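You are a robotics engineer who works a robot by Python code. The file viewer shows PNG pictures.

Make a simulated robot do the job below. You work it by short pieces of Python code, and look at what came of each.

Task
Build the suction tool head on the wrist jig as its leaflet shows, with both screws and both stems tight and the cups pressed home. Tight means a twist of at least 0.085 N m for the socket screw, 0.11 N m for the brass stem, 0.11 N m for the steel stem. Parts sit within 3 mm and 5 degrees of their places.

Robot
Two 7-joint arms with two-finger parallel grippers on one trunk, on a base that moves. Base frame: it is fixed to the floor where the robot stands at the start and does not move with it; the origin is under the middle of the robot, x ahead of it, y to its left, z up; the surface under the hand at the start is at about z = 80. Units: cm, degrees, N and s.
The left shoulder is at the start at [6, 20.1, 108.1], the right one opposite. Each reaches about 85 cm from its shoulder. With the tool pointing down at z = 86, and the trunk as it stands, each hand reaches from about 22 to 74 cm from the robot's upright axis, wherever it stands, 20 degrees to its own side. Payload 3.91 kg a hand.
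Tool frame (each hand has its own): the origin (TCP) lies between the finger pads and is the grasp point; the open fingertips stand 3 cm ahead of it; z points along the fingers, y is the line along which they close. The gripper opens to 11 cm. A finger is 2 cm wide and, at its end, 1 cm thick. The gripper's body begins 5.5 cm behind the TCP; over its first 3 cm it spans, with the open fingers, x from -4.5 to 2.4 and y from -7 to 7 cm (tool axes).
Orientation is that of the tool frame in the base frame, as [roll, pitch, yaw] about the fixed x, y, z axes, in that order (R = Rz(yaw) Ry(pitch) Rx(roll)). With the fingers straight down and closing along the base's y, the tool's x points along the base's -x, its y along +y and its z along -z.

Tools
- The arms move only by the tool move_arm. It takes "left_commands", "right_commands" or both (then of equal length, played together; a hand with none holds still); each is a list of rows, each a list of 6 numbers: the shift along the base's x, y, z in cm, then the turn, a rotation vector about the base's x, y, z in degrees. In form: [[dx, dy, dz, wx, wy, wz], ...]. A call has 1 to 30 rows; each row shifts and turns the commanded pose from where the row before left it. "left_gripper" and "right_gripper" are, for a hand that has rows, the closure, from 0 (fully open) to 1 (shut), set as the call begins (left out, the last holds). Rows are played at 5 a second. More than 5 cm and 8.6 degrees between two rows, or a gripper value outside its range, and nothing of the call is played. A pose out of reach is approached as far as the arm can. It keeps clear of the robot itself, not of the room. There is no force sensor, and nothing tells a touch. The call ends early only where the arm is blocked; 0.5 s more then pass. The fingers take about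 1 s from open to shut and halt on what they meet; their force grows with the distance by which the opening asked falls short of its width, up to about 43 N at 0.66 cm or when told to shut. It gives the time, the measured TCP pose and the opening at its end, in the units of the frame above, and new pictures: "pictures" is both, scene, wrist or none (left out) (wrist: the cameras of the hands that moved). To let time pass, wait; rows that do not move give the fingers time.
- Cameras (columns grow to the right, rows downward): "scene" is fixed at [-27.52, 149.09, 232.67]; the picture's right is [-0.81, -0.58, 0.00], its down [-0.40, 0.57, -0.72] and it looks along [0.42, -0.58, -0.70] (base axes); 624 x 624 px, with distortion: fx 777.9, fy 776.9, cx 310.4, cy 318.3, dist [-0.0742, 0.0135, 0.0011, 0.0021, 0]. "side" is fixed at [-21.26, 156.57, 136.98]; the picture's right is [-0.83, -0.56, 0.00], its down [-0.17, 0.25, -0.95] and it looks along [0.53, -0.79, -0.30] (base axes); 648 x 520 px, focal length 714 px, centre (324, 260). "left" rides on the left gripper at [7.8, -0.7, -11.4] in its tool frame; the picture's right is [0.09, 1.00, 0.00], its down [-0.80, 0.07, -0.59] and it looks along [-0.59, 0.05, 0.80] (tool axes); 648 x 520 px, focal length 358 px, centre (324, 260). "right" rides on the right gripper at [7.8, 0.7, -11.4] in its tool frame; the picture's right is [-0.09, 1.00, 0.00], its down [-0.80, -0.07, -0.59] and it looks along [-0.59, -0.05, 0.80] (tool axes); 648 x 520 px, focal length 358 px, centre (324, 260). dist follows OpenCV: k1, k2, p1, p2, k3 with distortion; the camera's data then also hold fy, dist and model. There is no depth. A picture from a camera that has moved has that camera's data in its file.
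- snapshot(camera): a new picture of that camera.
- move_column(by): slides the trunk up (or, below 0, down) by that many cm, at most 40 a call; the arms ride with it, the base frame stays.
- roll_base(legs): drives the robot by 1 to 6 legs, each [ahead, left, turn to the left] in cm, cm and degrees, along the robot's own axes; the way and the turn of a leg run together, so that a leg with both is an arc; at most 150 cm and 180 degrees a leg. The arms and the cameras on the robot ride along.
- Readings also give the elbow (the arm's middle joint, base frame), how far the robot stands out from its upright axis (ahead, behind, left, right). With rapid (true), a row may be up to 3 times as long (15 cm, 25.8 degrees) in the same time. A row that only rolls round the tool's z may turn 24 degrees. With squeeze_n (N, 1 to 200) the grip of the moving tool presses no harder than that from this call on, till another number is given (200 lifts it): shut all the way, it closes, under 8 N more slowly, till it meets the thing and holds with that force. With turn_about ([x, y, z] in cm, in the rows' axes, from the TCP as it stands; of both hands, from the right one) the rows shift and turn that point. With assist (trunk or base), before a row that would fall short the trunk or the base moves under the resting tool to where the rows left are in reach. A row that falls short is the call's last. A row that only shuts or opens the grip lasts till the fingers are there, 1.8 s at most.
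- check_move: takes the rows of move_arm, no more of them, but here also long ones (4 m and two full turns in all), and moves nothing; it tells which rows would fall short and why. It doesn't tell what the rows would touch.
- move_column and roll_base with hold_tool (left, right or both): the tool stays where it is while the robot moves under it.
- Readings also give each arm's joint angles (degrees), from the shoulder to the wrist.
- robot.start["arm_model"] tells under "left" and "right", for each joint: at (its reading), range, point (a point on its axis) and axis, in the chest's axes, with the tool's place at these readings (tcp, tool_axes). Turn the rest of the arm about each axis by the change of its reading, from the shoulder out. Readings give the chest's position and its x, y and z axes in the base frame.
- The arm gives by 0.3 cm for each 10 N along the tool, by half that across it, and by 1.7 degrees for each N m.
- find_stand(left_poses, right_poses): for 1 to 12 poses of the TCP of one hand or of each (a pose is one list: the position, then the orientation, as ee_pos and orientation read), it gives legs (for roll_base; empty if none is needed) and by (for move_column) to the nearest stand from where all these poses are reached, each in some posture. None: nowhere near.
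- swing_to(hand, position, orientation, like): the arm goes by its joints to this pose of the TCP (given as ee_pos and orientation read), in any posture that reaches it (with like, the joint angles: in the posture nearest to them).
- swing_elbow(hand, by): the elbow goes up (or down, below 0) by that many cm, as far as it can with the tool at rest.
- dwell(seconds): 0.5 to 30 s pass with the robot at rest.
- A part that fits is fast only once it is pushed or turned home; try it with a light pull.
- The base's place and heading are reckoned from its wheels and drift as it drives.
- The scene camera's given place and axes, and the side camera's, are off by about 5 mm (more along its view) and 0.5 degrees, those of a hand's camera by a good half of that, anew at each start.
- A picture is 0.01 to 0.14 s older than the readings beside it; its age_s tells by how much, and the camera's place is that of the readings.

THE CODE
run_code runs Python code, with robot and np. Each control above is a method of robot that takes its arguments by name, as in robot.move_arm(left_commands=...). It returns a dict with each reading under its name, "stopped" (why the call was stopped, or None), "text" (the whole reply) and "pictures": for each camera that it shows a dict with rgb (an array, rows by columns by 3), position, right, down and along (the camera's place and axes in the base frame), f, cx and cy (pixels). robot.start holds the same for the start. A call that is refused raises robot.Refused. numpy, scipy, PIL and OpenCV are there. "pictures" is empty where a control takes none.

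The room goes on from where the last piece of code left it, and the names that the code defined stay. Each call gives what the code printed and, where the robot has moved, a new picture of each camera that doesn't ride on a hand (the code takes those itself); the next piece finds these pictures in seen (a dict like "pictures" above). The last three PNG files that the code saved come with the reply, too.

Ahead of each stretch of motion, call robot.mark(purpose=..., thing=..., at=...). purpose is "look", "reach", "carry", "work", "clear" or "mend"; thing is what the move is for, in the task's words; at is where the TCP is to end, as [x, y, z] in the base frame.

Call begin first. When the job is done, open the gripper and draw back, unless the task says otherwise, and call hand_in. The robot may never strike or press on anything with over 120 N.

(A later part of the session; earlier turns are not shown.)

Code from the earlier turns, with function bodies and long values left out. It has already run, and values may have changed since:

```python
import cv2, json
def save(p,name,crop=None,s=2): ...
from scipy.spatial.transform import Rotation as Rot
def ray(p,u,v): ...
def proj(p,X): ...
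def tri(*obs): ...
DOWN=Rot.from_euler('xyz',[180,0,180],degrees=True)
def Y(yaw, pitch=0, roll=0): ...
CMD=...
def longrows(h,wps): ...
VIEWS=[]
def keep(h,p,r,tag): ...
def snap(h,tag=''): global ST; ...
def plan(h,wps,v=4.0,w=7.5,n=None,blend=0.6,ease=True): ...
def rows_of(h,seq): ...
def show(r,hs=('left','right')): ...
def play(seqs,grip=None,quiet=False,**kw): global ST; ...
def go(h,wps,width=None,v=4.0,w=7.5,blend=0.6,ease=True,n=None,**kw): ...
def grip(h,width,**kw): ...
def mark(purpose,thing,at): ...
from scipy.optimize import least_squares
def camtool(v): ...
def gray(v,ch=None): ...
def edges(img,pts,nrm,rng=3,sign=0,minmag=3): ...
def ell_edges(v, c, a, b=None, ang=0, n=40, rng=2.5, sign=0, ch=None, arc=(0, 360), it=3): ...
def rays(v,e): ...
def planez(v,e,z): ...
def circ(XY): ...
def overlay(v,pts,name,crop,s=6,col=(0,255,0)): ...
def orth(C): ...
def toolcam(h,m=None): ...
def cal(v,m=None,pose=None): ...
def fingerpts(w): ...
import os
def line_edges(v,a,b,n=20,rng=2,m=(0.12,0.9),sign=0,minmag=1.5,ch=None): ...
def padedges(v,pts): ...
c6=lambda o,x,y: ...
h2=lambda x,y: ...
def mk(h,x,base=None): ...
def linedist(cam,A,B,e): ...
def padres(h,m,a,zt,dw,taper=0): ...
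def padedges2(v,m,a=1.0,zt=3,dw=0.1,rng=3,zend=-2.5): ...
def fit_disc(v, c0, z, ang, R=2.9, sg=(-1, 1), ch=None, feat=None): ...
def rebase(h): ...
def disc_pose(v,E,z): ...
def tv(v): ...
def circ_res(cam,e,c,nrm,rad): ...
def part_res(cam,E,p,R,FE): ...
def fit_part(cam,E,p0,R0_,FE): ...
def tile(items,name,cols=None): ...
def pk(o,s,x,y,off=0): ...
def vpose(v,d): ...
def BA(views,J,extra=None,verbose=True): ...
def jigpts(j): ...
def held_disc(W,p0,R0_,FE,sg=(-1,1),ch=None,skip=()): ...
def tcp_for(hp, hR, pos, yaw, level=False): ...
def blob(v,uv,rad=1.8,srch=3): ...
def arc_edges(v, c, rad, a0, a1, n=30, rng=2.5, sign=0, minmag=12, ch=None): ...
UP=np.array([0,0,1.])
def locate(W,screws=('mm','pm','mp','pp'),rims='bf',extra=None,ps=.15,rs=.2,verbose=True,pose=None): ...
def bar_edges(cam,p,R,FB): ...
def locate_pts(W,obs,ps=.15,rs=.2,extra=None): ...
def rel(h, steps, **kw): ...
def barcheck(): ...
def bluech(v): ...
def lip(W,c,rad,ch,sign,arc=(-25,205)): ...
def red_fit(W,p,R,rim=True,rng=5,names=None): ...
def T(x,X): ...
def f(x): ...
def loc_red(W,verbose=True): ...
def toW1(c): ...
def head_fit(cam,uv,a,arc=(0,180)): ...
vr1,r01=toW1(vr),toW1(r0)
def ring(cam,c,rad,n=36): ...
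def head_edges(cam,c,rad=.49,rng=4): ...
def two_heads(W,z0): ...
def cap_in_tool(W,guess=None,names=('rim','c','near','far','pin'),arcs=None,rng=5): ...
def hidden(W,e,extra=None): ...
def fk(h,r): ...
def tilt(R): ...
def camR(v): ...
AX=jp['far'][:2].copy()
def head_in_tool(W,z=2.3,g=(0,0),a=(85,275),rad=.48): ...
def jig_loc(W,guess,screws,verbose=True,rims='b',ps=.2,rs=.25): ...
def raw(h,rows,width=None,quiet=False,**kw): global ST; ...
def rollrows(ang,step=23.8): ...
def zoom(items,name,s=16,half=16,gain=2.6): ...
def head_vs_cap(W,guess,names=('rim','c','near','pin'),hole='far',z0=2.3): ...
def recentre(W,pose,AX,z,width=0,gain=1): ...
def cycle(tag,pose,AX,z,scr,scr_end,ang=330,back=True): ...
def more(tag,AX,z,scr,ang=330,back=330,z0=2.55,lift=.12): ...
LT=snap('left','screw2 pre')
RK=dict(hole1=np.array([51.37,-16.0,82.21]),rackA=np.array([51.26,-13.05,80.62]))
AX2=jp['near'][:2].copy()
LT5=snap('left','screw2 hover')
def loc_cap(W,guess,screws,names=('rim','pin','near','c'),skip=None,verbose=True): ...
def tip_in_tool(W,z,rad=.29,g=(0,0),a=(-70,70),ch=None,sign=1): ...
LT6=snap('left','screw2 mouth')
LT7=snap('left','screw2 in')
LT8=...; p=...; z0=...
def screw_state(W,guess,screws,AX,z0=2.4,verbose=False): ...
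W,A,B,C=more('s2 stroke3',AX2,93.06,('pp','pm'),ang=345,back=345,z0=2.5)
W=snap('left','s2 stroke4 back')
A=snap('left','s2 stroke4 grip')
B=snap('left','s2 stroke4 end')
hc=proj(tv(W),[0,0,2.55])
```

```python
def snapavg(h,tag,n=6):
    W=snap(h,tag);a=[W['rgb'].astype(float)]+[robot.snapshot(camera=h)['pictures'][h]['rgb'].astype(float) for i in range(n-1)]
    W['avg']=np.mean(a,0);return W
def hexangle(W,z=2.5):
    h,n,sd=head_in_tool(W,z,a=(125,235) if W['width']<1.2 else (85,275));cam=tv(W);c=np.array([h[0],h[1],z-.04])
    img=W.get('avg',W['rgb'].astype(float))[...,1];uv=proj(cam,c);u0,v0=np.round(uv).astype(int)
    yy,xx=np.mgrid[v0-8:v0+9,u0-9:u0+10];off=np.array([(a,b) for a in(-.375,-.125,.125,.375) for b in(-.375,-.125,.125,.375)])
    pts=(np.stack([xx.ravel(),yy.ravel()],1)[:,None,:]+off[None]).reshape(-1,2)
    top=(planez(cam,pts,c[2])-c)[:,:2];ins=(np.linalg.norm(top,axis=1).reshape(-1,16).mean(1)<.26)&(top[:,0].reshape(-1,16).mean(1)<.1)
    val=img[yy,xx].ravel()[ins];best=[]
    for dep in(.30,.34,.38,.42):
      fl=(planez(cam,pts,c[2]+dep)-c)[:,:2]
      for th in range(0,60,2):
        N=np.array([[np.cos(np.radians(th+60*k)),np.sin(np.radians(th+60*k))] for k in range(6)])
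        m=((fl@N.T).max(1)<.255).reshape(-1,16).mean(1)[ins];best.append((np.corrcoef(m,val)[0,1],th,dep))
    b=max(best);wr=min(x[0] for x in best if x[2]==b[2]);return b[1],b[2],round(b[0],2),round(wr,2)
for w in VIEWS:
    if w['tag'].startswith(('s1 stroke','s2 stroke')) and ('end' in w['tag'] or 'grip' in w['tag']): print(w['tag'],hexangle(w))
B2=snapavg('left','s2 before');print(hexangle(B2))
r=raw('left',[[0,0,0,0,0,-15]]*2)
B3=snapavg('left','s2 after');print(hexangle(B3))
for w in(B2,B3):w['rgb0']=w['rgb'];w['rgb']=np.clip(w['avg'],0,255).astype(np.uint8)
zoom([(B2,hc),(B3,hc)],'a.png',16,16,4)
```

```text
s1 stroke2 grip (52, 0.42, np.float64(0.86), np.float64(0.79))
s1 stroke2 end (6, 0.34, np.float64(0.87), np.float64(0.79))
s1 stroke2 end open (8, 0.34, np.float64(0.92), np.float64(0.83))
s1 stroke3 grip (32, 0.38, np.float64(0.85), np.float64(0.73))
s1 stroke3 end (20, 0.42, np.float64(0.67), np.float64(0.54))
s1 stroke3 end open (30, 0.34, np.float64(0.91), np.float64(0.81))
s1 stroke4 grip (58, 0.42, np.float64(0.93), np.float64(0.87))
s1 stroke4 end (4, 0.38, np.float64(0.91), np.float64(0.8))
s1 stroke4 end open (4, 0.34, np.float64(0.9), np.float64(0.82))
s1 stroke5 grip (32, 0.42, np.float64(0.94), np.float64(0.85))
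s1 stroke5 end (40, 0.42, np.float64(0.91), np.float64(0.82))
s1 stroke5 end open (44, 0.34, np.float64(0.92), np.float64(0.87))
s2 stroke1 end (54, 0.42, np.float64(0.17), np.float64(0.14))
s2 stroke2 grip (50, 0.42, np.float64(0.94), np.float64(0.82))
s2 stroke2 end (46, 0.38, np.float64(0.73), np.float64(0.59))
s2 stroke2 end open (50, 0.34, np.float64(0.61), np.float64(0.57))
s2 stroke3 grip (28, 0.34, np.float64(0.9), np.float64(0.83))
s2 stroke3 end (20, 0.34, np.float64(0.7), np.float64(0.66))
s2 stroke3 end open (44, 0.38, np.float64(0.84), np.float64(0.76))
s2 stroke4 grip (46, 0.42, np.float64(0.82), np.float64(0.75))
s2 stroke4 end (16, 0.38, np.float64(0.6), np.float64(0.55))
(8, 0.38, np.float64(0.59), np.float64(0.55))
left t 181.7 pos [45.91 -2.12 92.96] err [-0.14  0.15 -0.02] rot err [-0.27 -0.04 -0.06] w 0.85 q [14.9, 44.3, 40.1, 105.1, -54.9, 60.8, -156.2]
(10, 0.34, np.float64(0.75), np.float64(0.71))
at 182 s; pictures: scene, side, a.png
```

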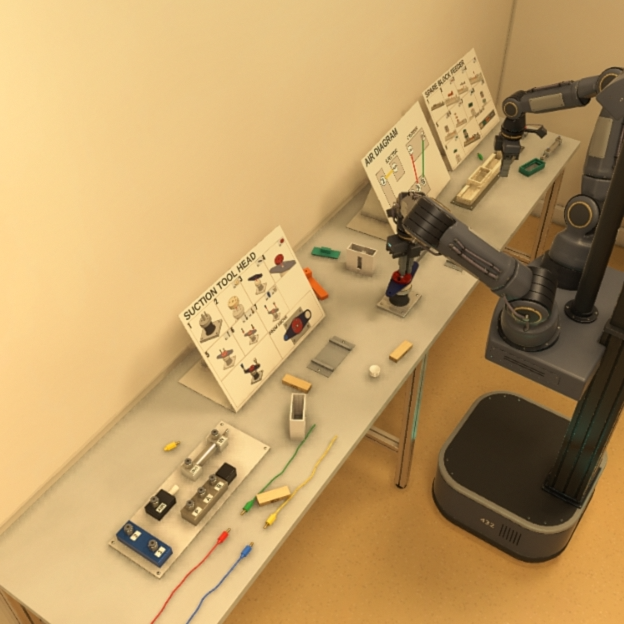

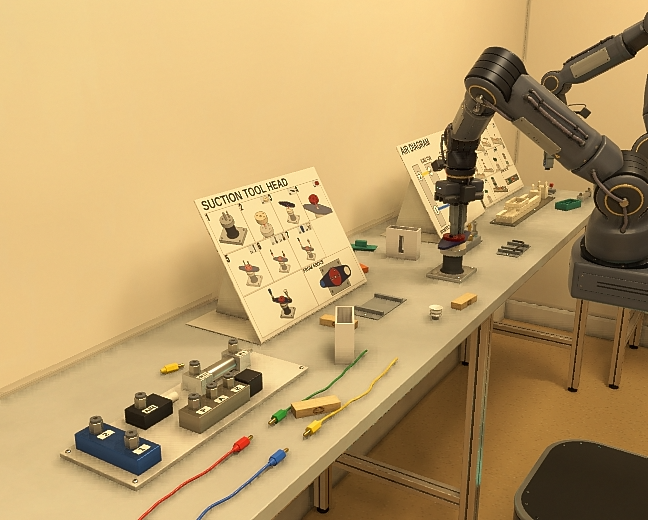

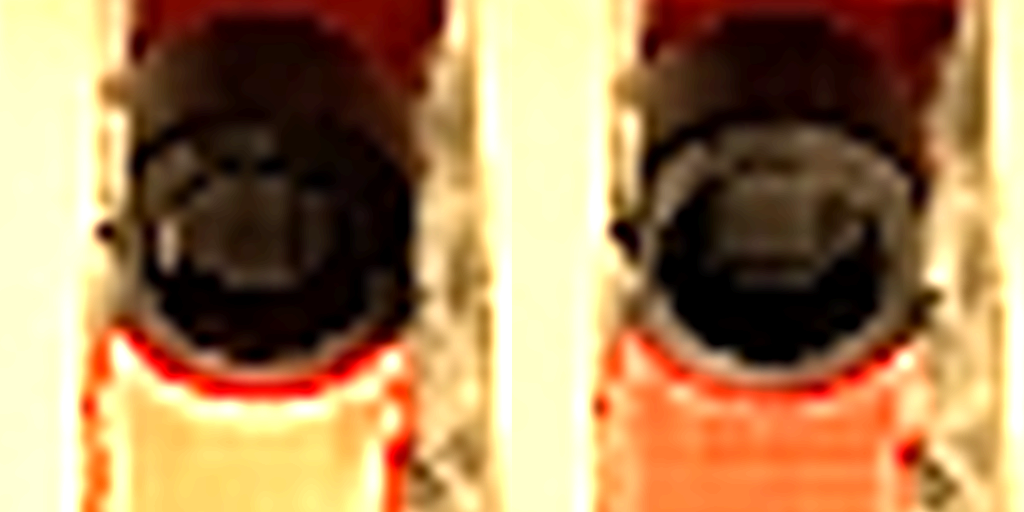

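```python
def head_world(W,AX,z=90.5):
    cam=cal(W,None,W['pose']);c=np.r_[AX,z]
    for it in range(3):
        e=arc_edges(cam,c,.48,85,275,n=30,rng=3 if it==0 else 1.3,sign=1,minmag=8,ch=(1,0,0));e=e[~hidden(dict(W,held=[]),e)] if len(e) else e
        if len(e)<18:return None
        s=least_squares(lambda x:circ_res(cam,e,np.r_[x[:2],c[2]],UP,x[2]),[c[0],c[1],.48],loss='soft_l1',f_scale=.2)
        X=np.r_[s.x[:2],c[2]];d=X-cam['position'];t=((AX-cam['position'][:2])@d[:2])/(d[:2]@d[:2]);c=cam['position']+t*d
    return c,s.x[2]
def hex_world(W,c):
    cam=cal(W,None,W['pose']);c=c+[0,0,.03];img=W.get('avg',W['rgb'].astype(float))[...,1];u0,v0=np.round(proj(cam,c)).astype(int)
    yy,xx=np.mgrid[v0-9:v0+10,u0-10:u0+11];off=np.array([(a,b) for a in(-.45,-.15,.15,.45) for b in(-.45,-.15,.15,.45)])
    pts=(np.stack([xx.ravel(),yy.ravel()],1)[:,None,:]+off[None]).reshape(-1,2)
    top=(planez(cam,pts,c[2])-c)[:,:2];u=(cam['position']-c)[:2];u/=np.linalg.norm(u)
    ins=(np.linalg.norm(top,axis=1).reshape(-1,16).mean(1)<.25)&((top@u).reshape(-1,16).mean(1)<.12);val=img[yy,xx].ravel()[ins];sc=np.full(30,-1.)
    for dep in(.32,.36,.40):
      for sh in(-.015,0,.015):
        fl=(planez(cam,pts,c[2]-dep)-c)[:,:2]+sh*np.array([-u[1],u[0]])
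        for i,th in enumerate(range(0,60,2)):
            N=np.array([[np.cos(np.radians(th+60*k)),np.sin(np.radians(th+60*k))] for k in range(6)])
            m=((fl@N.T).max(1)<.255).reshape(-1,16).mean(1)[ins];sc[i]=max(sc[i],np.corrcoef(m,val)[0,1])
    z=(sc*np.exp(1j*np.radians(np.arange(0,60,2)*6))).mean()
    return round((np.degrees(np.angle(z))/6)%60),round(abs(z)*4,3),round(sc.max(),2)
for w in VIEWS:
    if w['tag'].startswith(('s1 ','s2 ','screw2 hover','screw2 mouth','screw2 in','screw2 at')) and w['hand']=='left':
        try:
            g=w.get('pose',(w['tcp'],w['R']));w.setdefault('held',[(0,0,2.3,3.3,.62)]);loc_cap(w,g,('pp','pm'),names=('rim','pin'),verbose=False)
        except Exception as ex: print(w['tag'],'fail');continue
        o=w['tag'].ljust(22)+str(w['width']).ljust(5)
        for A_ in(AX,AX2):
            if A_ is AX2 and (not w['tag'].startswith('s2')):continue
            h=head_world(w,A_)
            o+=' | '+(f'{h[0][2]:.2f} r{h[1]:.2f} {hex_world(w,h[0])}'.replace('np.float64','') if h else '-')
        print(o)
```

```text
s1 centred            1.69  | 90.75 r0.49 (34, (0.028), (0.93))
s1 stroke1            0.9   | -
s1 stroke1 open       1.68  | 90.74 r0.49 (26, (0.062), (0.97))
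s1 back1              1.68  | 90.72 r0.48 (29, (0.066), (0.96))
s1 stroke2 grip       0.89  | -
s1 stroke2 end        0.85  | -
s1 stroke2 end open   1.77  | 90.63 r0.48 (54, (0.074), (0.91))
s1 stroke2 back       1.77  | 90.65 r0.49 (51, (0.06), (0.93))
s1 stroke3 grip       0.84  | -
s1 stroke3 end        0.84  | -
s1 stroke3 end open   1.83  | 90.51 r0.48 (29, (0.075), (0.92))
s1 stroke4 back       1.83  | 90.56 r0.48 (36, (0.061), (0.92))
s1 stroke4 grip       0.84  | -
s1 stroke4 end        0.84  | -
s1 stroke4 end open   1.77  | 90.42 r0.48 (58, (0.052), (0.91))
s1 stroke5 back       1.77  | 90.45 r0.49 (47, (0.033), (0.92))
s1 stroke5 grip       0.8   | -
s1 stroke5 end        0.86  | -
s1 stroke5 end open   1.87  | 90.39 r0.48 (20, (0.042), (0.93))
screw2 hover          0.88  | 90.41 r0.48 (12, (0.057), (0.97))
screw2 mouth          0.88  | -
screw2 in             0.88  | -
screw2 at thread      0.88  | 90.38 r0.51 (15, (0.072), (0.97))
s2 stroke1 end        0.88  | 90.41 r0.48 (27, (0.057), (0.79)) | -
s2 stroke1 open       1.76  | 90.41 r0.49 (16, (0.071), (0.65)) | 90.70 r0.49 (33, (0.025), (0.81))
s2 stroke2 back       1.78  | - | 90.75 r0.48 (33, (0.092), (0.94))
s2 stroke2 grip       0.9   | - | -
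s2 stroke2 end        0.84  | 90.43 r0.48 (47, (0.022), (0.36)) | -
s2 stroke2 end open   1.83  | - | 90.64 r0.48 (52, (0.035), (0.69))
s2 stroke3 back       1.83  | - | 90.64 r0.49 (35, (0.046), (0.91))
s2 stroke3 grip       0.82  | - | -
s2 stroke3 end        0.82  | 90.42 r0.48 (11, (0.043), (0.19)) | -
s2 stroke3 end open   1.82  | - | 90.53 r0.48 (0, (0.049), (0.86))
s2 stroke4 back       1.82  | - | 90.54 r0.49 (19, (0.017), (0.91))
s2 stroke4 grip       0.86  | - | -
s2 stroke4 end        0.85  | 90.38 r0.49 (53, (0.048), (0.53)) | -
s2 before             0.85  | 90.39 r0.49 (56, (0.02), (0.53)) | -
s2 after              0.85  | - | -
at 182 s; pictures: none, as the robot has not moved
```

```python
def heads(W,guess,scr=('pp','pm')):
    W['rgb']=np.clip(W['avg'],0,255).astype(np.uint8) if 'avg' in W else W['rgb'];W['held']=[(0,0,2.4,3.3,.62)];loc_cap(W,guess,scr,names=('rim','pin'),verbose=False);o=W['tag']
    for A_ in(AX,AX2):
        h=head_world(W,A_);o+=' | '+(f'{h[0][2]:.3f} r{h[1]:.2f} {hex_world(W,h[0])}'.replace('np.float64','') if h else '-')
    print(o,W['pose'][0])
r=grip('left',1.8,quiet=True);C=snapavg('left','s2 stroke4 open');heads(C,CMD['left'])
r=raw('left',[[0,0,.12,0,0,8]]+rollrows(352),quiet=True);W=snapavg('left','s2 stroke5 back');heads(W,CMD['left'])
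recentre(None,W['pose'],AX2,92.98)
r=raw('left',rollrows(-345));r=grip('left',3.2,quiet=True)
C2=snapavg('left','s2 stroke5 open');heads(C2,CMD['left'])
hc=proj(tv(W),[0,0,2.55]);zoom([(C,hc),(W,hc),(C2,hc)],'a.png',13,16,3)
```

```text
s2 stroke4 open | - | 90.469 r0.48 (31, (0.025), (0.9)) [46.2  -2.12 92.98]
s2 stroke5 back | - | 90.440 r0.48 (7, (0.02), (0.9)) [46.2  -2.19 92.99]
left t 190.3 pos [45.78 -2.11 93.11] err [-0.27  0.16  0.13] rot err [ 0.24 -0.62  0.26] w 0.77 q [12.9, 42.9, 37.8, 105.6, -53.7, 59.6, -141.3]
s2 stroke5 open | - | 90.398 r0.48 (16, (0.106), (0.93)) [45.99 -2.37 93.  ]
at 192 s; pictures: scene, side, a.png
```

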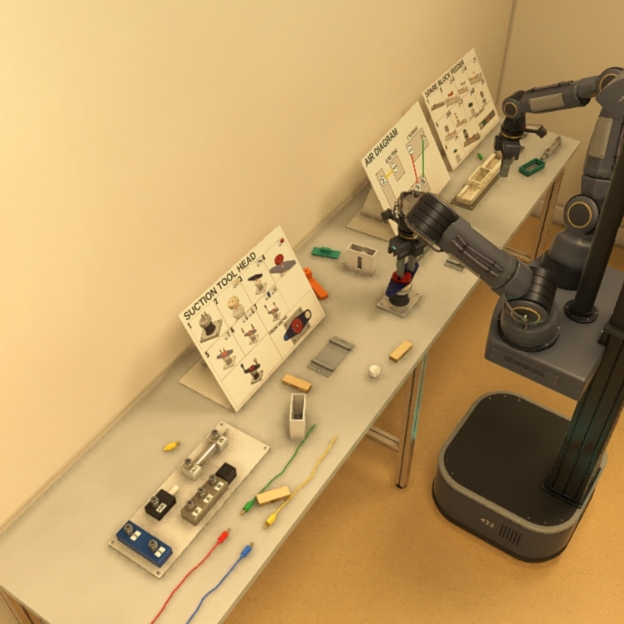

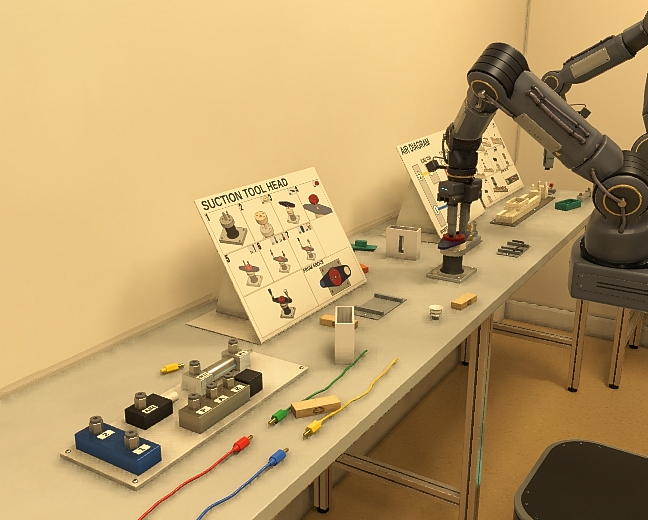

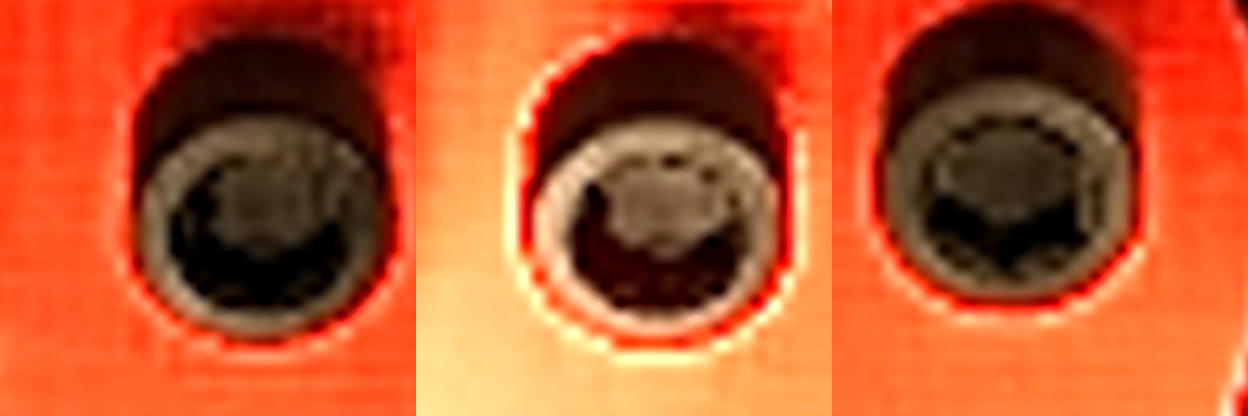

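```python
lt=cal(LT,None,LT['pose']);ob=(235,190);oc=(180,55);oa=(220,0)
print('brass collar top',*tri((lt,*pk(oa,4,395,1013)),(vr1,*pk(ob,7,478,285)),(r01,*pk(oc,5.5,710,880))))
print('steel collar top',*tri((vr1,*pk(ob,7,180,247)),(r01,*pk(oc,5.5,512,905))),planez(vr1,[pk(ob,7,180,247)],83.5))
BR=np.array([51.57,-24.1,83.5])
mark('clear','second socket screw',(46.5,-4,96))
CMD['left']=(C2['pose'][0],CMD['left'][1]);c0=CMD['left'][0];y0=(CMD['left'][1]*DOWN.inv()).as_euler('zyx',degrees=True)[0];print(y0)
r=go('left',[(c0+[0,-.3,3],Y(y0+12))],v=2.5,blend=.3,quiet=True)
LU0=snapavg('left','screws done',3);heads(LU0,CMD['left'])
mark('reach','brass stem',BR+[0,0,2])
r=go('left',[((50,-18,96),Y(250)),((BR[0],BR[1],91.5),Y(271.5))],w=8.2,width=3.6)
LU=snap('left','brass pre');tile([(LU0,(220,90,430,260),3),(LU,(260,110,400,290),5)],'a.png')
```

```text
brass collar top [ 51.61 -24.24  83.56] [0.02 0.02 0.04]
steel collar top [ 51.3  -28.41  84.28] [0.07 0.07] [[ 51.71 -28.46  83.5 ]]
162.83745888188378
screws done | 90.425 r0.48 (18, (0.052), (0.71)) | 90.430 r0.48 (17, (0.055), (0.96)) [46.02 -2.57 95.9 ]
left t 196.7 pos [ 51.37 -23.84  91.54] err [-0.2   0.26  0.04] rot err [0.49 0.31 0.2 ] w 3.56 q [-25.1, 65.3, 17.0, 69.1, -36.1, 64.6, -32.9]
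at 197 s; pictures: scene, side, a.png
```

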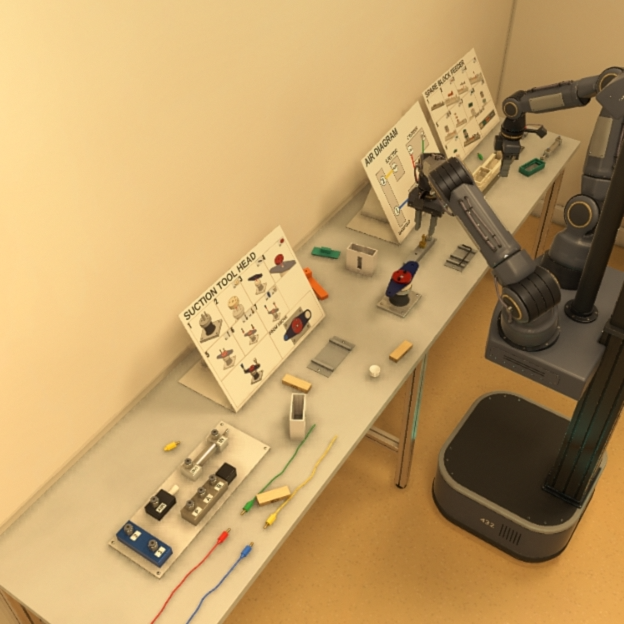

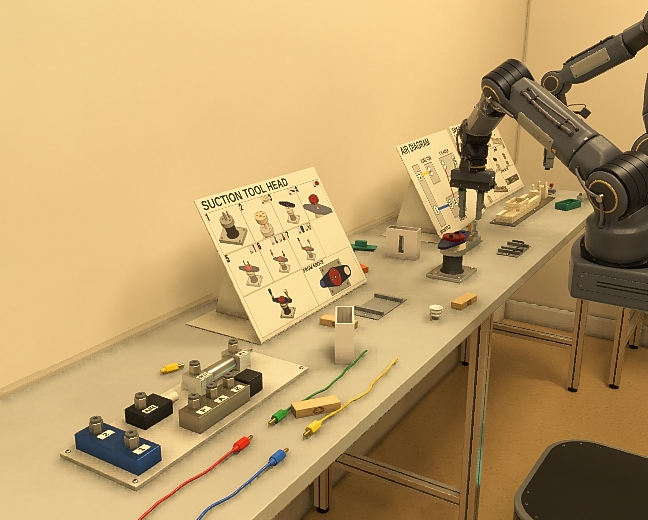

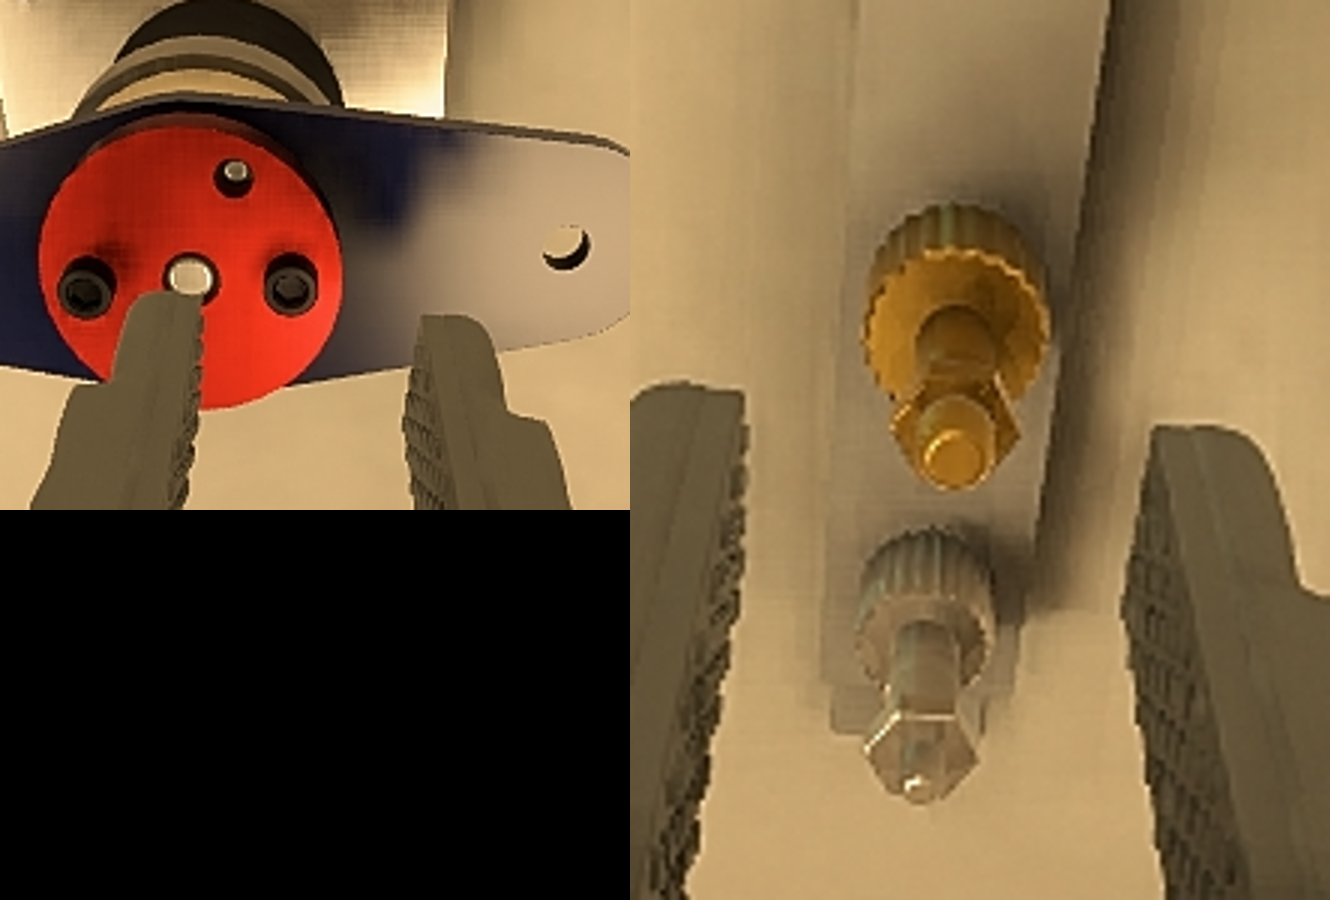

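```python
RK['hole2']=np.array([51.475,-20.0,82.21])
def rack_loc(W,guess,names=('hole1','hole2'),ps=.2,rs=.12):
    g=cal(W,None,guess);ob=[]
    for n in names:
        uv=proj(g,RK[n])
        if uv[1]<8: continue
        rr=np.linalg.norm(proj(g,RK[n]+[.33,0,0])-uv)
        e=ell_edges(W,uv,rr,sign=1,rng=rr*.8);ob.append((RK[n],np.array(cv2.fitEllipse(e.astype(np.float32))[0]),.25))
    return locate_pts(W,ob,ps=ps,rs=rs)
p,R=rack_loc(LU,(LU['tcp'],LU['R']));lu=cal(LU,None,(p,R));print(p,tilt(R))
o=(260,110)
print('brass collar top',*tri((lu,*pk(o,5,957,335,630)),(vr1,*pk(ob,7,478,285)),(r01,*pk(oc,5.5,710,880))))
print('brass tip',*tri((lu,*pk(o,5,954,459,630)),(vr1,*pk(ob,7,464,410)),(r01,*pk(oc,5.5,703,955))))
print('steel collar top',*tri((lu,*pk(o,5,926,646,630)),(vr1,*pk(ob,7,180,247)),(r01,*pk(oc,5.5,512,905))))
print('steel tip',*tri((lu,*pk(o,5,918,788,630)),(vr1,*pk(ob,7,146,372)),(r01,*pk(oc,5.5,498,977))))
print('steel hex top',*tri((lu,*pk(o,5,921,757,630)),(vr1,*pk(ob,7,152,348))))
print('brass radius',np.linalg.norm(np.diff(planez(lu,[pk(o,5,864,331,630),pk(o,5,1051,339,630)],83.55),axis=0))/2,'steel',np.linalg.norm(np.diff(planez(lu,[pk(o,5,855,642,630),pk(o,5,997,648,630)],84),axis=0))/2)
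for nm,uv,zs in(('brass foot',(956,203),(82.2,82.5)),('steel foot',(929,526),(82.2,82.5,82.8))):
    for z in zs:print(nm,planez(lu,[pk(o,5,*uv,630)],z))
```

```text
d [0.044, -0.043, 0.01, -0.002, -0.003, -0.001] res [0. 0.]
[ 51.41 -23.88  91.55] [-0.31  0.49]
brass collar top [ 51.59 -24.25  83.62] [0.02 0.03 0.02]
brass tip [ 51.56 -24.27  86.77] [0.02 0.03 0.03]
steel collar top [ 51.69 -28.53  83.66] [0.03 0.1  0.07]
steel tip [ 51.63 -28.47  86.8 ] [0.05 0.04 0.04]
steel hex top [ 51.67 -28.46  86.22] [0.03 0.03]
brass radius 1.0983103916744128 steel 0.9125855426511366
brass foot [[ 51.46 -23.19  82.2 ]]
brass foot [[ 51.45 -23.09  82.5 ]]
steel foot [[ 51.63 -27.58  82.2 ]]
steel foot [[ 51.61 -27.41  82.5 ]]
steel foot [[ 51.6  -27.25  82.8 ]]
at 197 s; pictures: none, as the robot has not moved
```

```python
BR=np.array([51.58,-24.25,83.6]);STL=np.array([51.66,-28.48,83.63])
CMD['left']=(p,R)
r=go('left',[(BR+[0,0,5.5],Y(271.5)),(BR+[0,0,1.95],Y(271.5))],v=2,blend=.45)
LU2=snapavg('left','brass open',2);p,R=rack_loc(LU2,CMD['left']);print(R.inv().apply(BR-p),tilt(R))
ct=tv(LU2);c=R.inv().apply(BR-p)
overlay(LU2,[ring(ct,c,1.1),ring(ct,c+[0,0,1.4],1.1),ring(ct,c+[0,0,-3.18],.3)],'a.png',(275,160,375,295),7)
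```

```text
left t 198.3 pos [ 51.63 -24.19  85.59] err [0.05 0.06 0.04] rot err [-0.1 -0.   0.2] w 3.56 q [-23.5, 71.4, 16.2, 69.1, -39.2, 58.1, -31.3]
d [0.056, -0.006, 0.004, -0.0, -0.001, -0.001] res [0. 0.]
[-0.05 -0.11  1.99] [ 0.  -0.1]
at 198 s; pictures: scene, side, a.png
```

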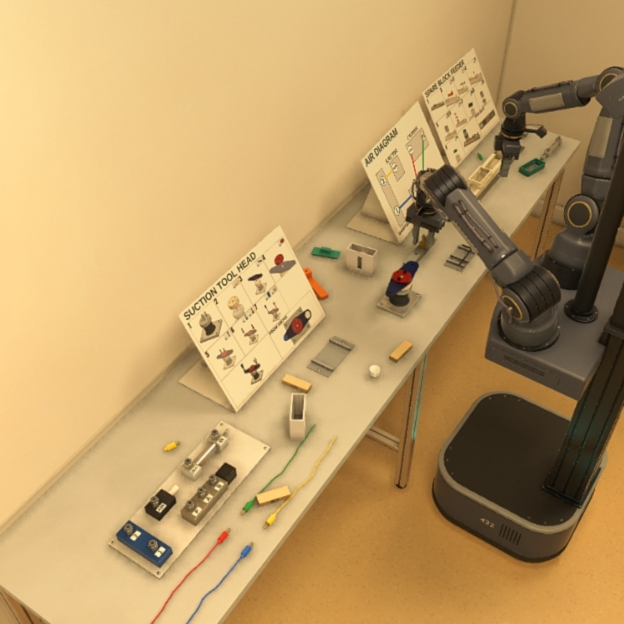

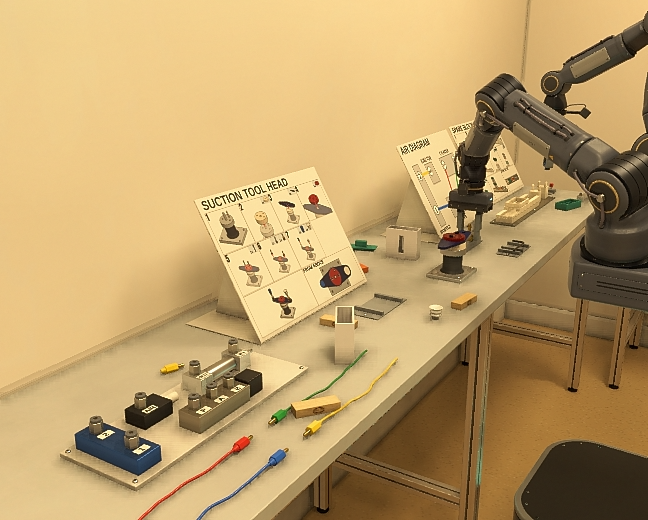

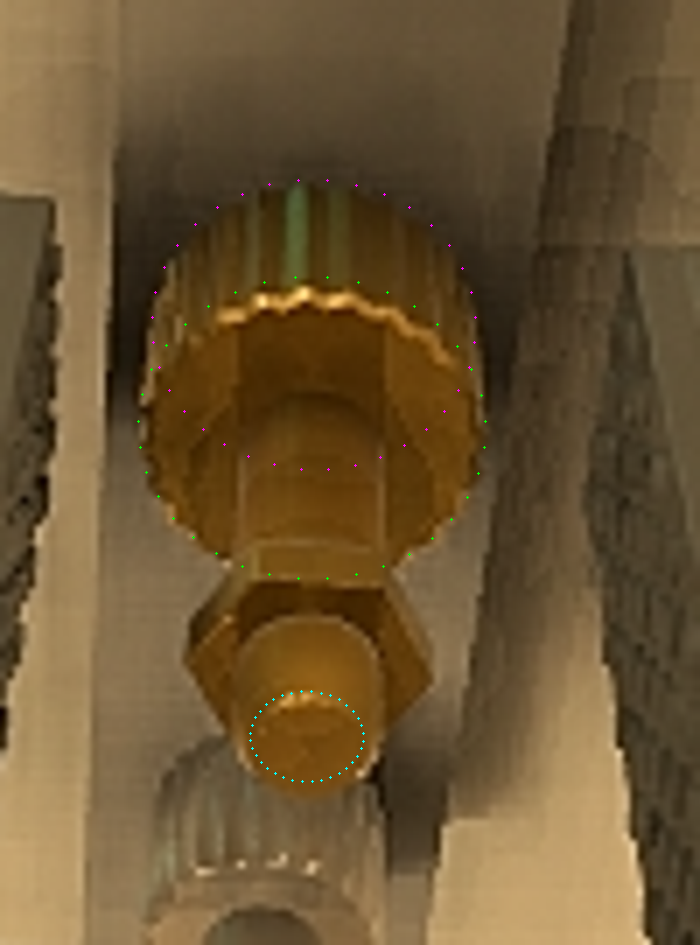

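```python
def hole_on_bar(W,c,rad,z=89.15,arcs=((0,355),)):
    cam=cal(W,None,W['pose']);c=np.array([c[0],c[1],z])
    for it in range(3):
        e=np.concatenate([arc_edges(cam,c,rad,a,b,n=int((b-a)/8),rng=2.5 if it==0 else 1.2,sign=0,minmag=5) for a,b in arcs]);e=e[~hidden(W,e)]
        s=least_squares(lambda x:circ_res(cam,e,np.r_[x[:2],z],UP,x[2]),[c[0],c[1],rad],loss='soft_l1',f_scale=.15);c=np.r_[s.x[:2],z]
    return s.x.round(3),np.std(s.fun).round(2),len(e)
for w in(LU0,C2,W,C,LT6,LT8):
    print(w['tag'],hole_on_bar(w,[46.25,-7.22],.41))
CMD['left']=(p,R);d=R.apply([-.07,-.11,0])
r=raw('left',[[*d,0,0,0]],width=0,squeeze_n=25)
LU3=snap('left','brass held')
WH=np.array([46.25,-7.22,89.15])
if 1.9<r['left_width']<2.3:
    mark('carry','brass stem',(WH[0],WH[1],92.5))
    c0=CMD['left'][0]
    r=go('left',[(c0+[0,0,2.5],Y(271.5))],v=1.5,blend=.35,quiet=True)
    LU4=snap('left','brass lifted')
    r=go('left',[(c0+[-1,3,9.5],Y(350)),((48,-13,97),Y(70)),((WH[0],WH[1],96.0),Y(148))],w=8.4,blend=.5)
LU5=snapavg('left','brass hover',3);tile([(LU4,(275,110,375,295),4),(LU5,(170,40,440,295),3.6)],'a.png')
```

```text
screws done (array([46.35, -7.26,  0.41]), np.float64(0.28), 35)
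s2 stroke5 open (array([46.36, -7.26,  0.41]), np.float64(0.25), 44)
s2 stroke5 back (array([46.38, -7.26,  0.42]), np.float64(0.25), 42)
s2 stroke4 open (array([46.34, -7.28,  0.42]), np.float64(0.32), 43)
screw2 mouth (array([46.39, -7.25,  0.42]), np.float64(0.29), 40)
screw2 at thread (array([46.39, -7.25,  0.42]), np.float64(0.31), 43)
left t 199.3 pos [ 51.56 -24.22  85.57] err [-0.02  0.05 -0.02] rot err [-0.   0.1  0. ] w 2.09 q [-23.6, 71.5, 16.2, 69.0, -39.1, 58.3, -31.3]
left t 207.3 pos [46.13 -7.23 95.94] err [-0.12 -0.01 -0.06] rot err [ 0.35  0.37 -0.2 ] w 2.07 q [-50.1, 45.0, -39.3, 100.0, 9.9, 49.9, 159.7]
at 207 s; pictures: scene, side, a.png
```

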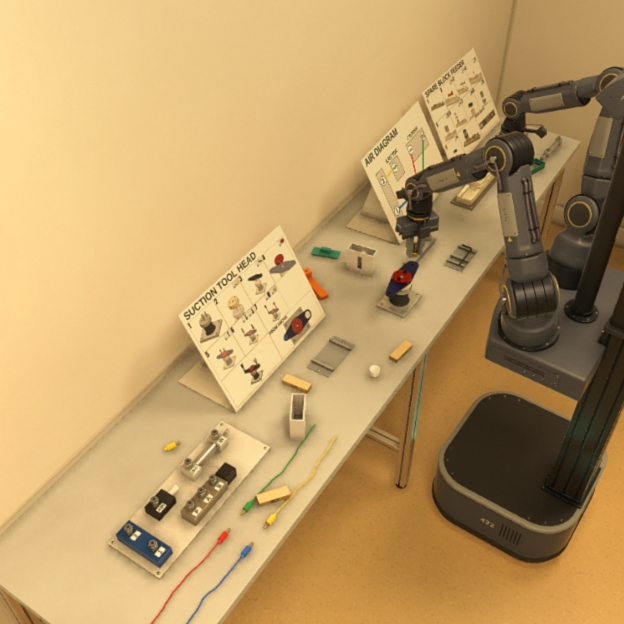

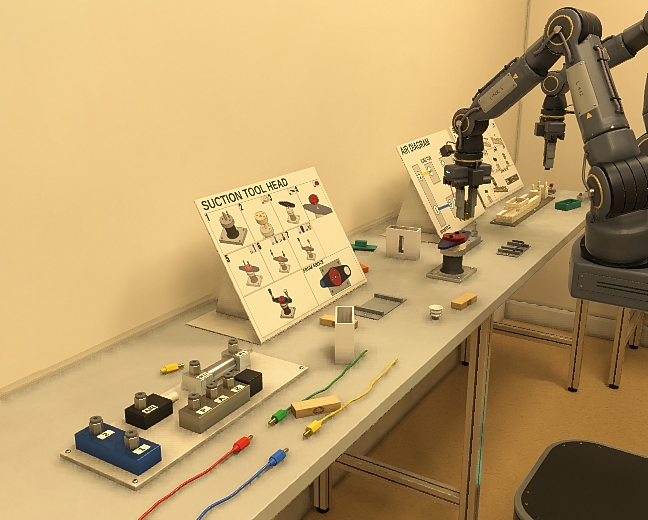

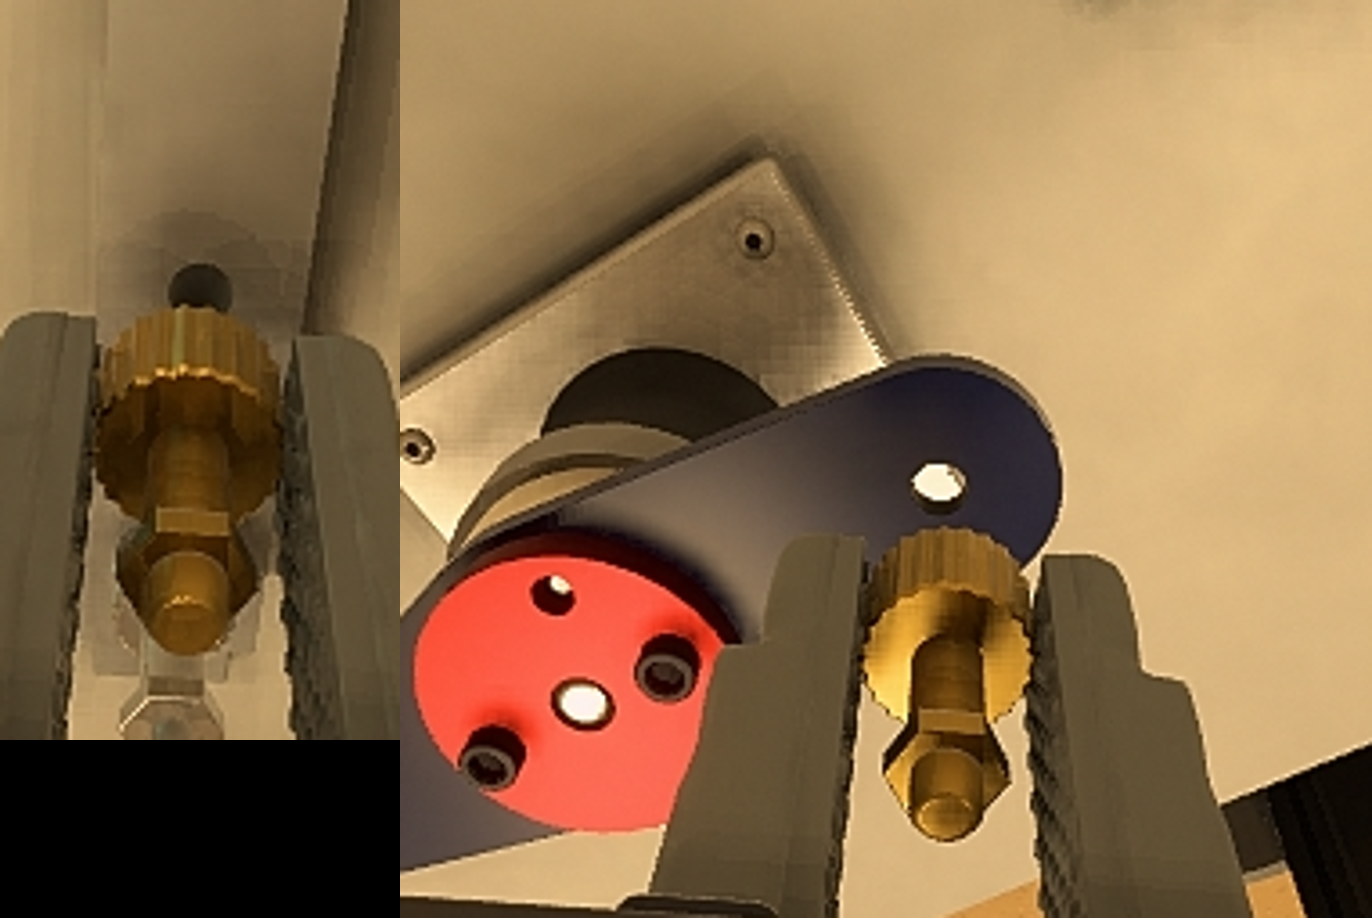

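```python
LU5['rgb']=np.clip(LU5['avg'],0,255).astype(np.uint8);LU5['held']=[(0,0,1.9,3.5,1.15),(0,0,-1.4,2,.75)]
(p,R),cp,cR=loc_cap(LU5,CMD['left'],('pp','pm'),names=('rim','pin','c'))
hb=hole_on_bar(LU5,[46.37,-7.26],.41);print(hb)
ct=tv(LU5)
def stem_fit(W,rc,z_top=1.99,hcol=1.4,ch=(1,0,-1.5),sign=-1):
    ct=tv(W);c=np.zeros(2)
    for it in range(2):
        e1=arc_edges(ct,np.r_[c,z_top+hcol],rc,-60,60,n=40,rng=2.5,sign=sign,minmag=5,ch=ch)
        e2=np.concatenate([arc_edges(ct,np.r_[c,z_top],rc,a,b,n=14,rng=2.5,sign=sign,minmag=5,ch=ch) for a,b in((105,145),(215,255))])
        s=least_squares(lambda x:np.r_[circ_res(ct,e1,np.r_[x[:2],z_top+hcol],UP,x[2]),circ_res(ct,e2,np.r_[x[:2],z_top],UP,x[2])],[0,0,rc],loss='soft_l1',f_scale=.4);c=s.x[:2]
    return s.x.round(3),np.std(s.fun).round(2),len(e1),len(e2)
print(stem_fit(LU5,1.08),stem_fit(LU4,1.08));print('hole in tool',R.inv().apply(np.r_[hb[0][:2],89.15]-p))
sd_=snapavg if False else None
a=np.mean([robot.snapshot(camera='side')['pictures']['side']['rgb'].astype(float) for i in range(4)],0).astype(np.uint8)
tile([(a,(435,195,495,255),14)],'b.png')
overlay(LU5,[ring(ct,[0,0,1.99],1.08),ring(ct,[0,0,3.39],1.08),ring(ct,[0,0,-1.19],.3),ring(cal(LU5,None,(p,R)),np.r_[hb[0][:2],89.15],hb[0][2])],'a.png',(285,155,365,285),7)
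```

```text
tcp [46.283, -7.401, 95.921] tilt [-0.43  0.26] cap [45.982, -0.477, 272.368] {'rim': 46, 'pin': 30, 'c': 30}
(array([46.37, -7.3 ,  0.42]), np.float64(0.39), 27)
(array([-0.1 , -0.  ,  1.09]), np.float64(0.77), 40, 28) (array([-0.09,  0.01,  1.08]), np.float64(0.48), 40, 28)
hole in tool [ 0.07 -0.13  6.77]
at 207 s; pictures: b.png, a.png
```

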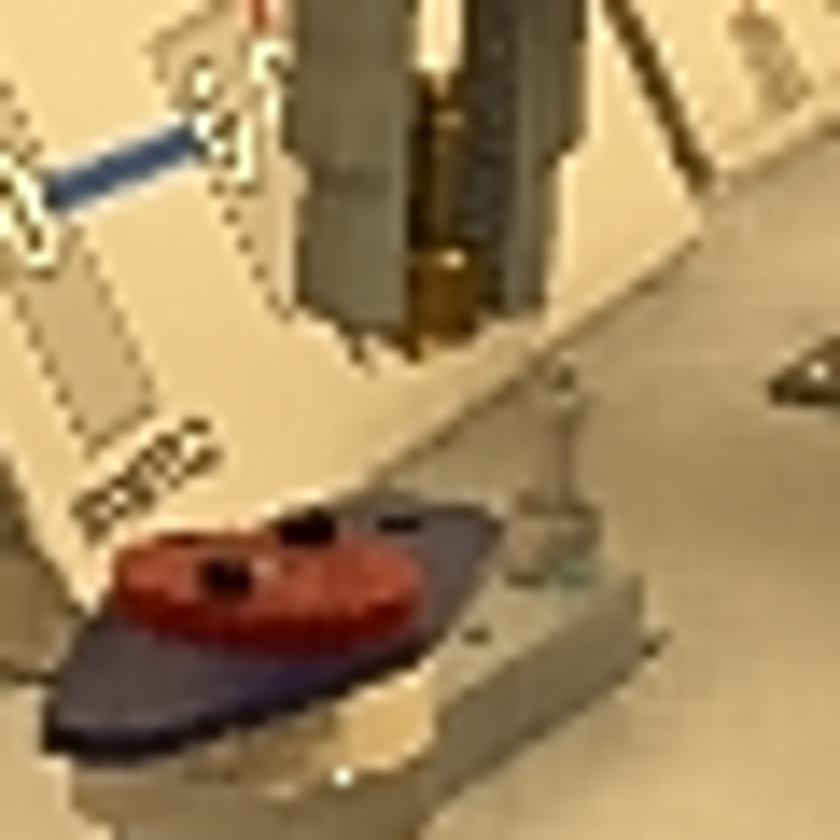

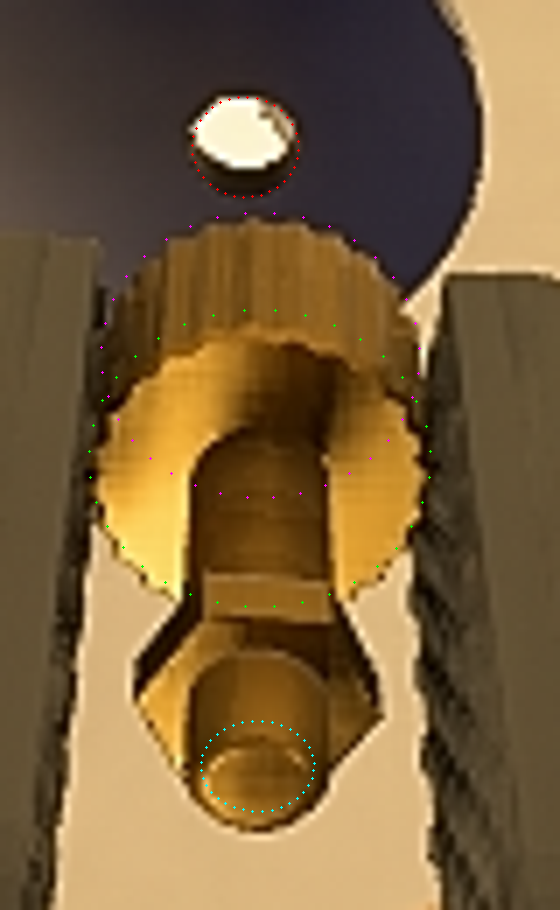

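```python
p3,R3=rack_loc(LU3,(LU3['tcp'],LU3['R']));zb=R3.inv().apply(np.array([51.58,-24.25,82.21])-p3);print('rack top under stem, in tool',zb)
print(stem_fit(LU3,1.08,zb[2]-1.45,1.45),stem_fit(LU5,1.08,zb[2]-1.45,1.45))
p4,R4=rack_loc(LU4,(LU4['tcp'],LU4['R']));c4=cal(LU4,None,(p4,R4))
e=arc_edges(c4,np.array([51.58,-24.25,82.21]),.43,-110,110,n=24,rng=3,sign=1,minmag=5);x_=circ(planez(c4,e,82.21));print('brass rack hole',x_,'in LU3 tool',R3.inv().apply(np.r_[x_[0][:2],82.21]-p3))
```

```text
d [0.016, 0.009, -0.001, 0.0, -0.0, -0.0] res [ 0. -0.]
rack top under stem, in tool [-0.03  0.01  3.36]
(array([-0.05,  0.01,  1.06]), np.float64(0.4), 38, 28) (array([-0.07, -0.01,  1.08]), np.float64(0.62), 40, 27)
d [-0.086, -0.04, 0.004, -0.001, 0.003, 0.002] res [-0.  0.]
brass rack hole (array([ 51.58, -24.25,   0.43]), np.float64(0.00612472580859764)) in LU3 tool [-0.03  0.01  3.36]
at 207 s; pictures: none, as the robot has not moved
```

```python
CB=np.array([-.04,0,3.36]);WH=np.array([46.37,-7.28,89.15])
CMD['left']=(p,R);R_=Y(148)
mark('work','brass stem',(WH[0],WH[1],92.6))
r=go('left',[(WH+[0,0,.85]-R_.apply(CB),R_)],v=1,blend=.35)
def sloc(tag,names=('rim','pin','c'),scr=('pp','pm'),held=None,n=2):
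    W=snapavg('left',tag,n);W['rgb']=np.clip(W['avg'],0,255).astype(np.uint8);W['held']=held or LU5['held']
    (p,R),cp,cR=loc_cap(W,CMD['left'],scr,names=names);return W,p,R
LU6,p,R=sloc('brass mouth');print('collar bottom',p+R.apply(CB),'hole',WH)
save(LU6,'a.png',(130,60,440,295),3)
```

```text
left t 208.8 pos [46.35 -7.14 93.5 ] err [-0.05  0.16  0.14] rot err [-0.5  -0.04  0.3 ] w 2.07 q [-47.7, 47.3, -37.8, 101.3, 11.6, 45.2, 158.3]
tcp [46.427, -7.148, 93.382] tilt [-0.04 -0.54] cap [45.986, -0.469, 272.435] {'rim': 35, 'pin': 30, 'c': 29}
collar bottom [46.39 -7.16 90.02] hole [46.37 -7.28 89.15]
at 209 s; pictures: scene, side, a.png
```

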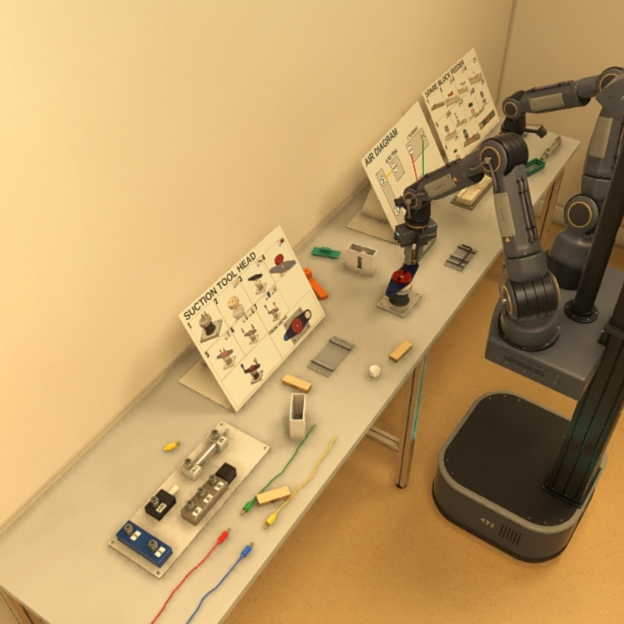

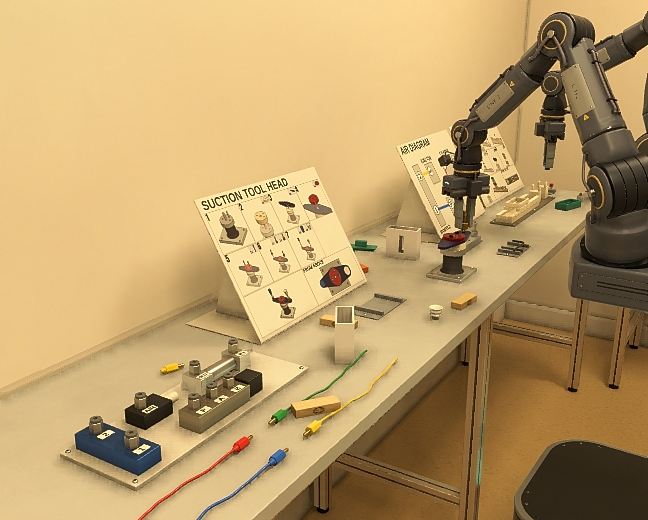

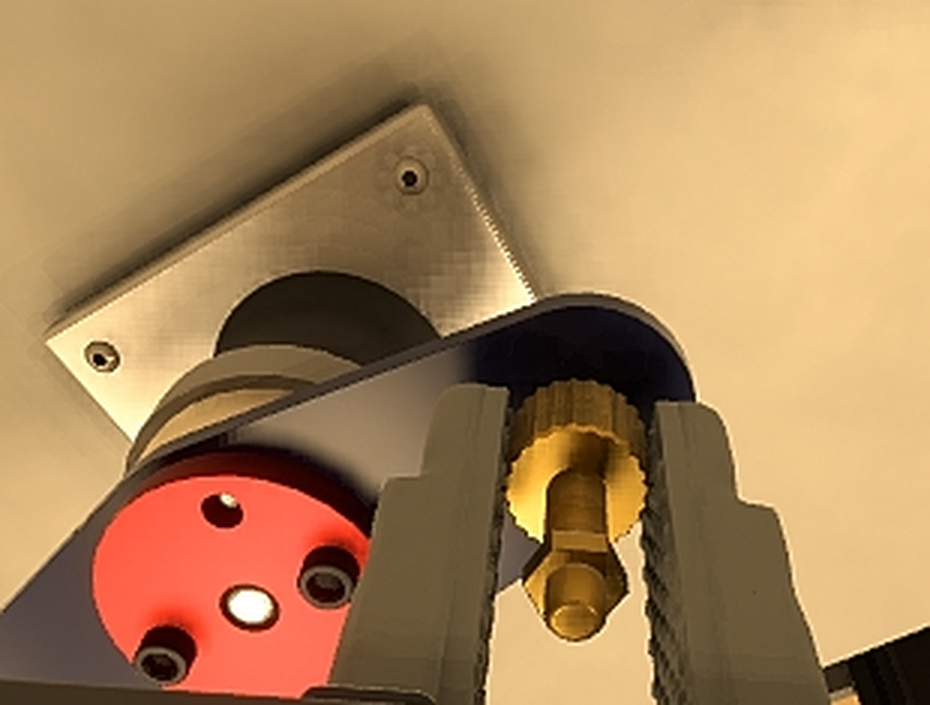

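```python
def aim(p,R,pt,target,gain=1.,tg=.6,n=2):
    # move so that tool point pt comes to target, and take out part of the tilt
    t=tilt(R);w=np.array([-t[1],t[0],0])*tg;R2=Rot.from_rotvec(w,degrees=True)*R
    d=np.array(target)-R2.apply(pt)-p;d[:2]*=gain;CMD['left']=(p,R)
    return raw('left',[list(np.r_[d,w]/n)]*n,quiet=True)
aim(p,R,CB,WH+[0,0,.62],.85)
LU7,p,R=sloc('brass mouth2');print('collar bottom',p+R.apply(CB),'hole',WH)
```

```text
tcp [46.403, -7.25, 93.089] tilt [ 0.31 -0.15] cap [45.988, -0.472, 272.347] {'rim': 34, 'pin': 30, 'c': 30}
collar bottom [46.39 -7.24 89.73] hole [46.37 -7.28 89.15]
at 209 s; pictures: scene, side
```

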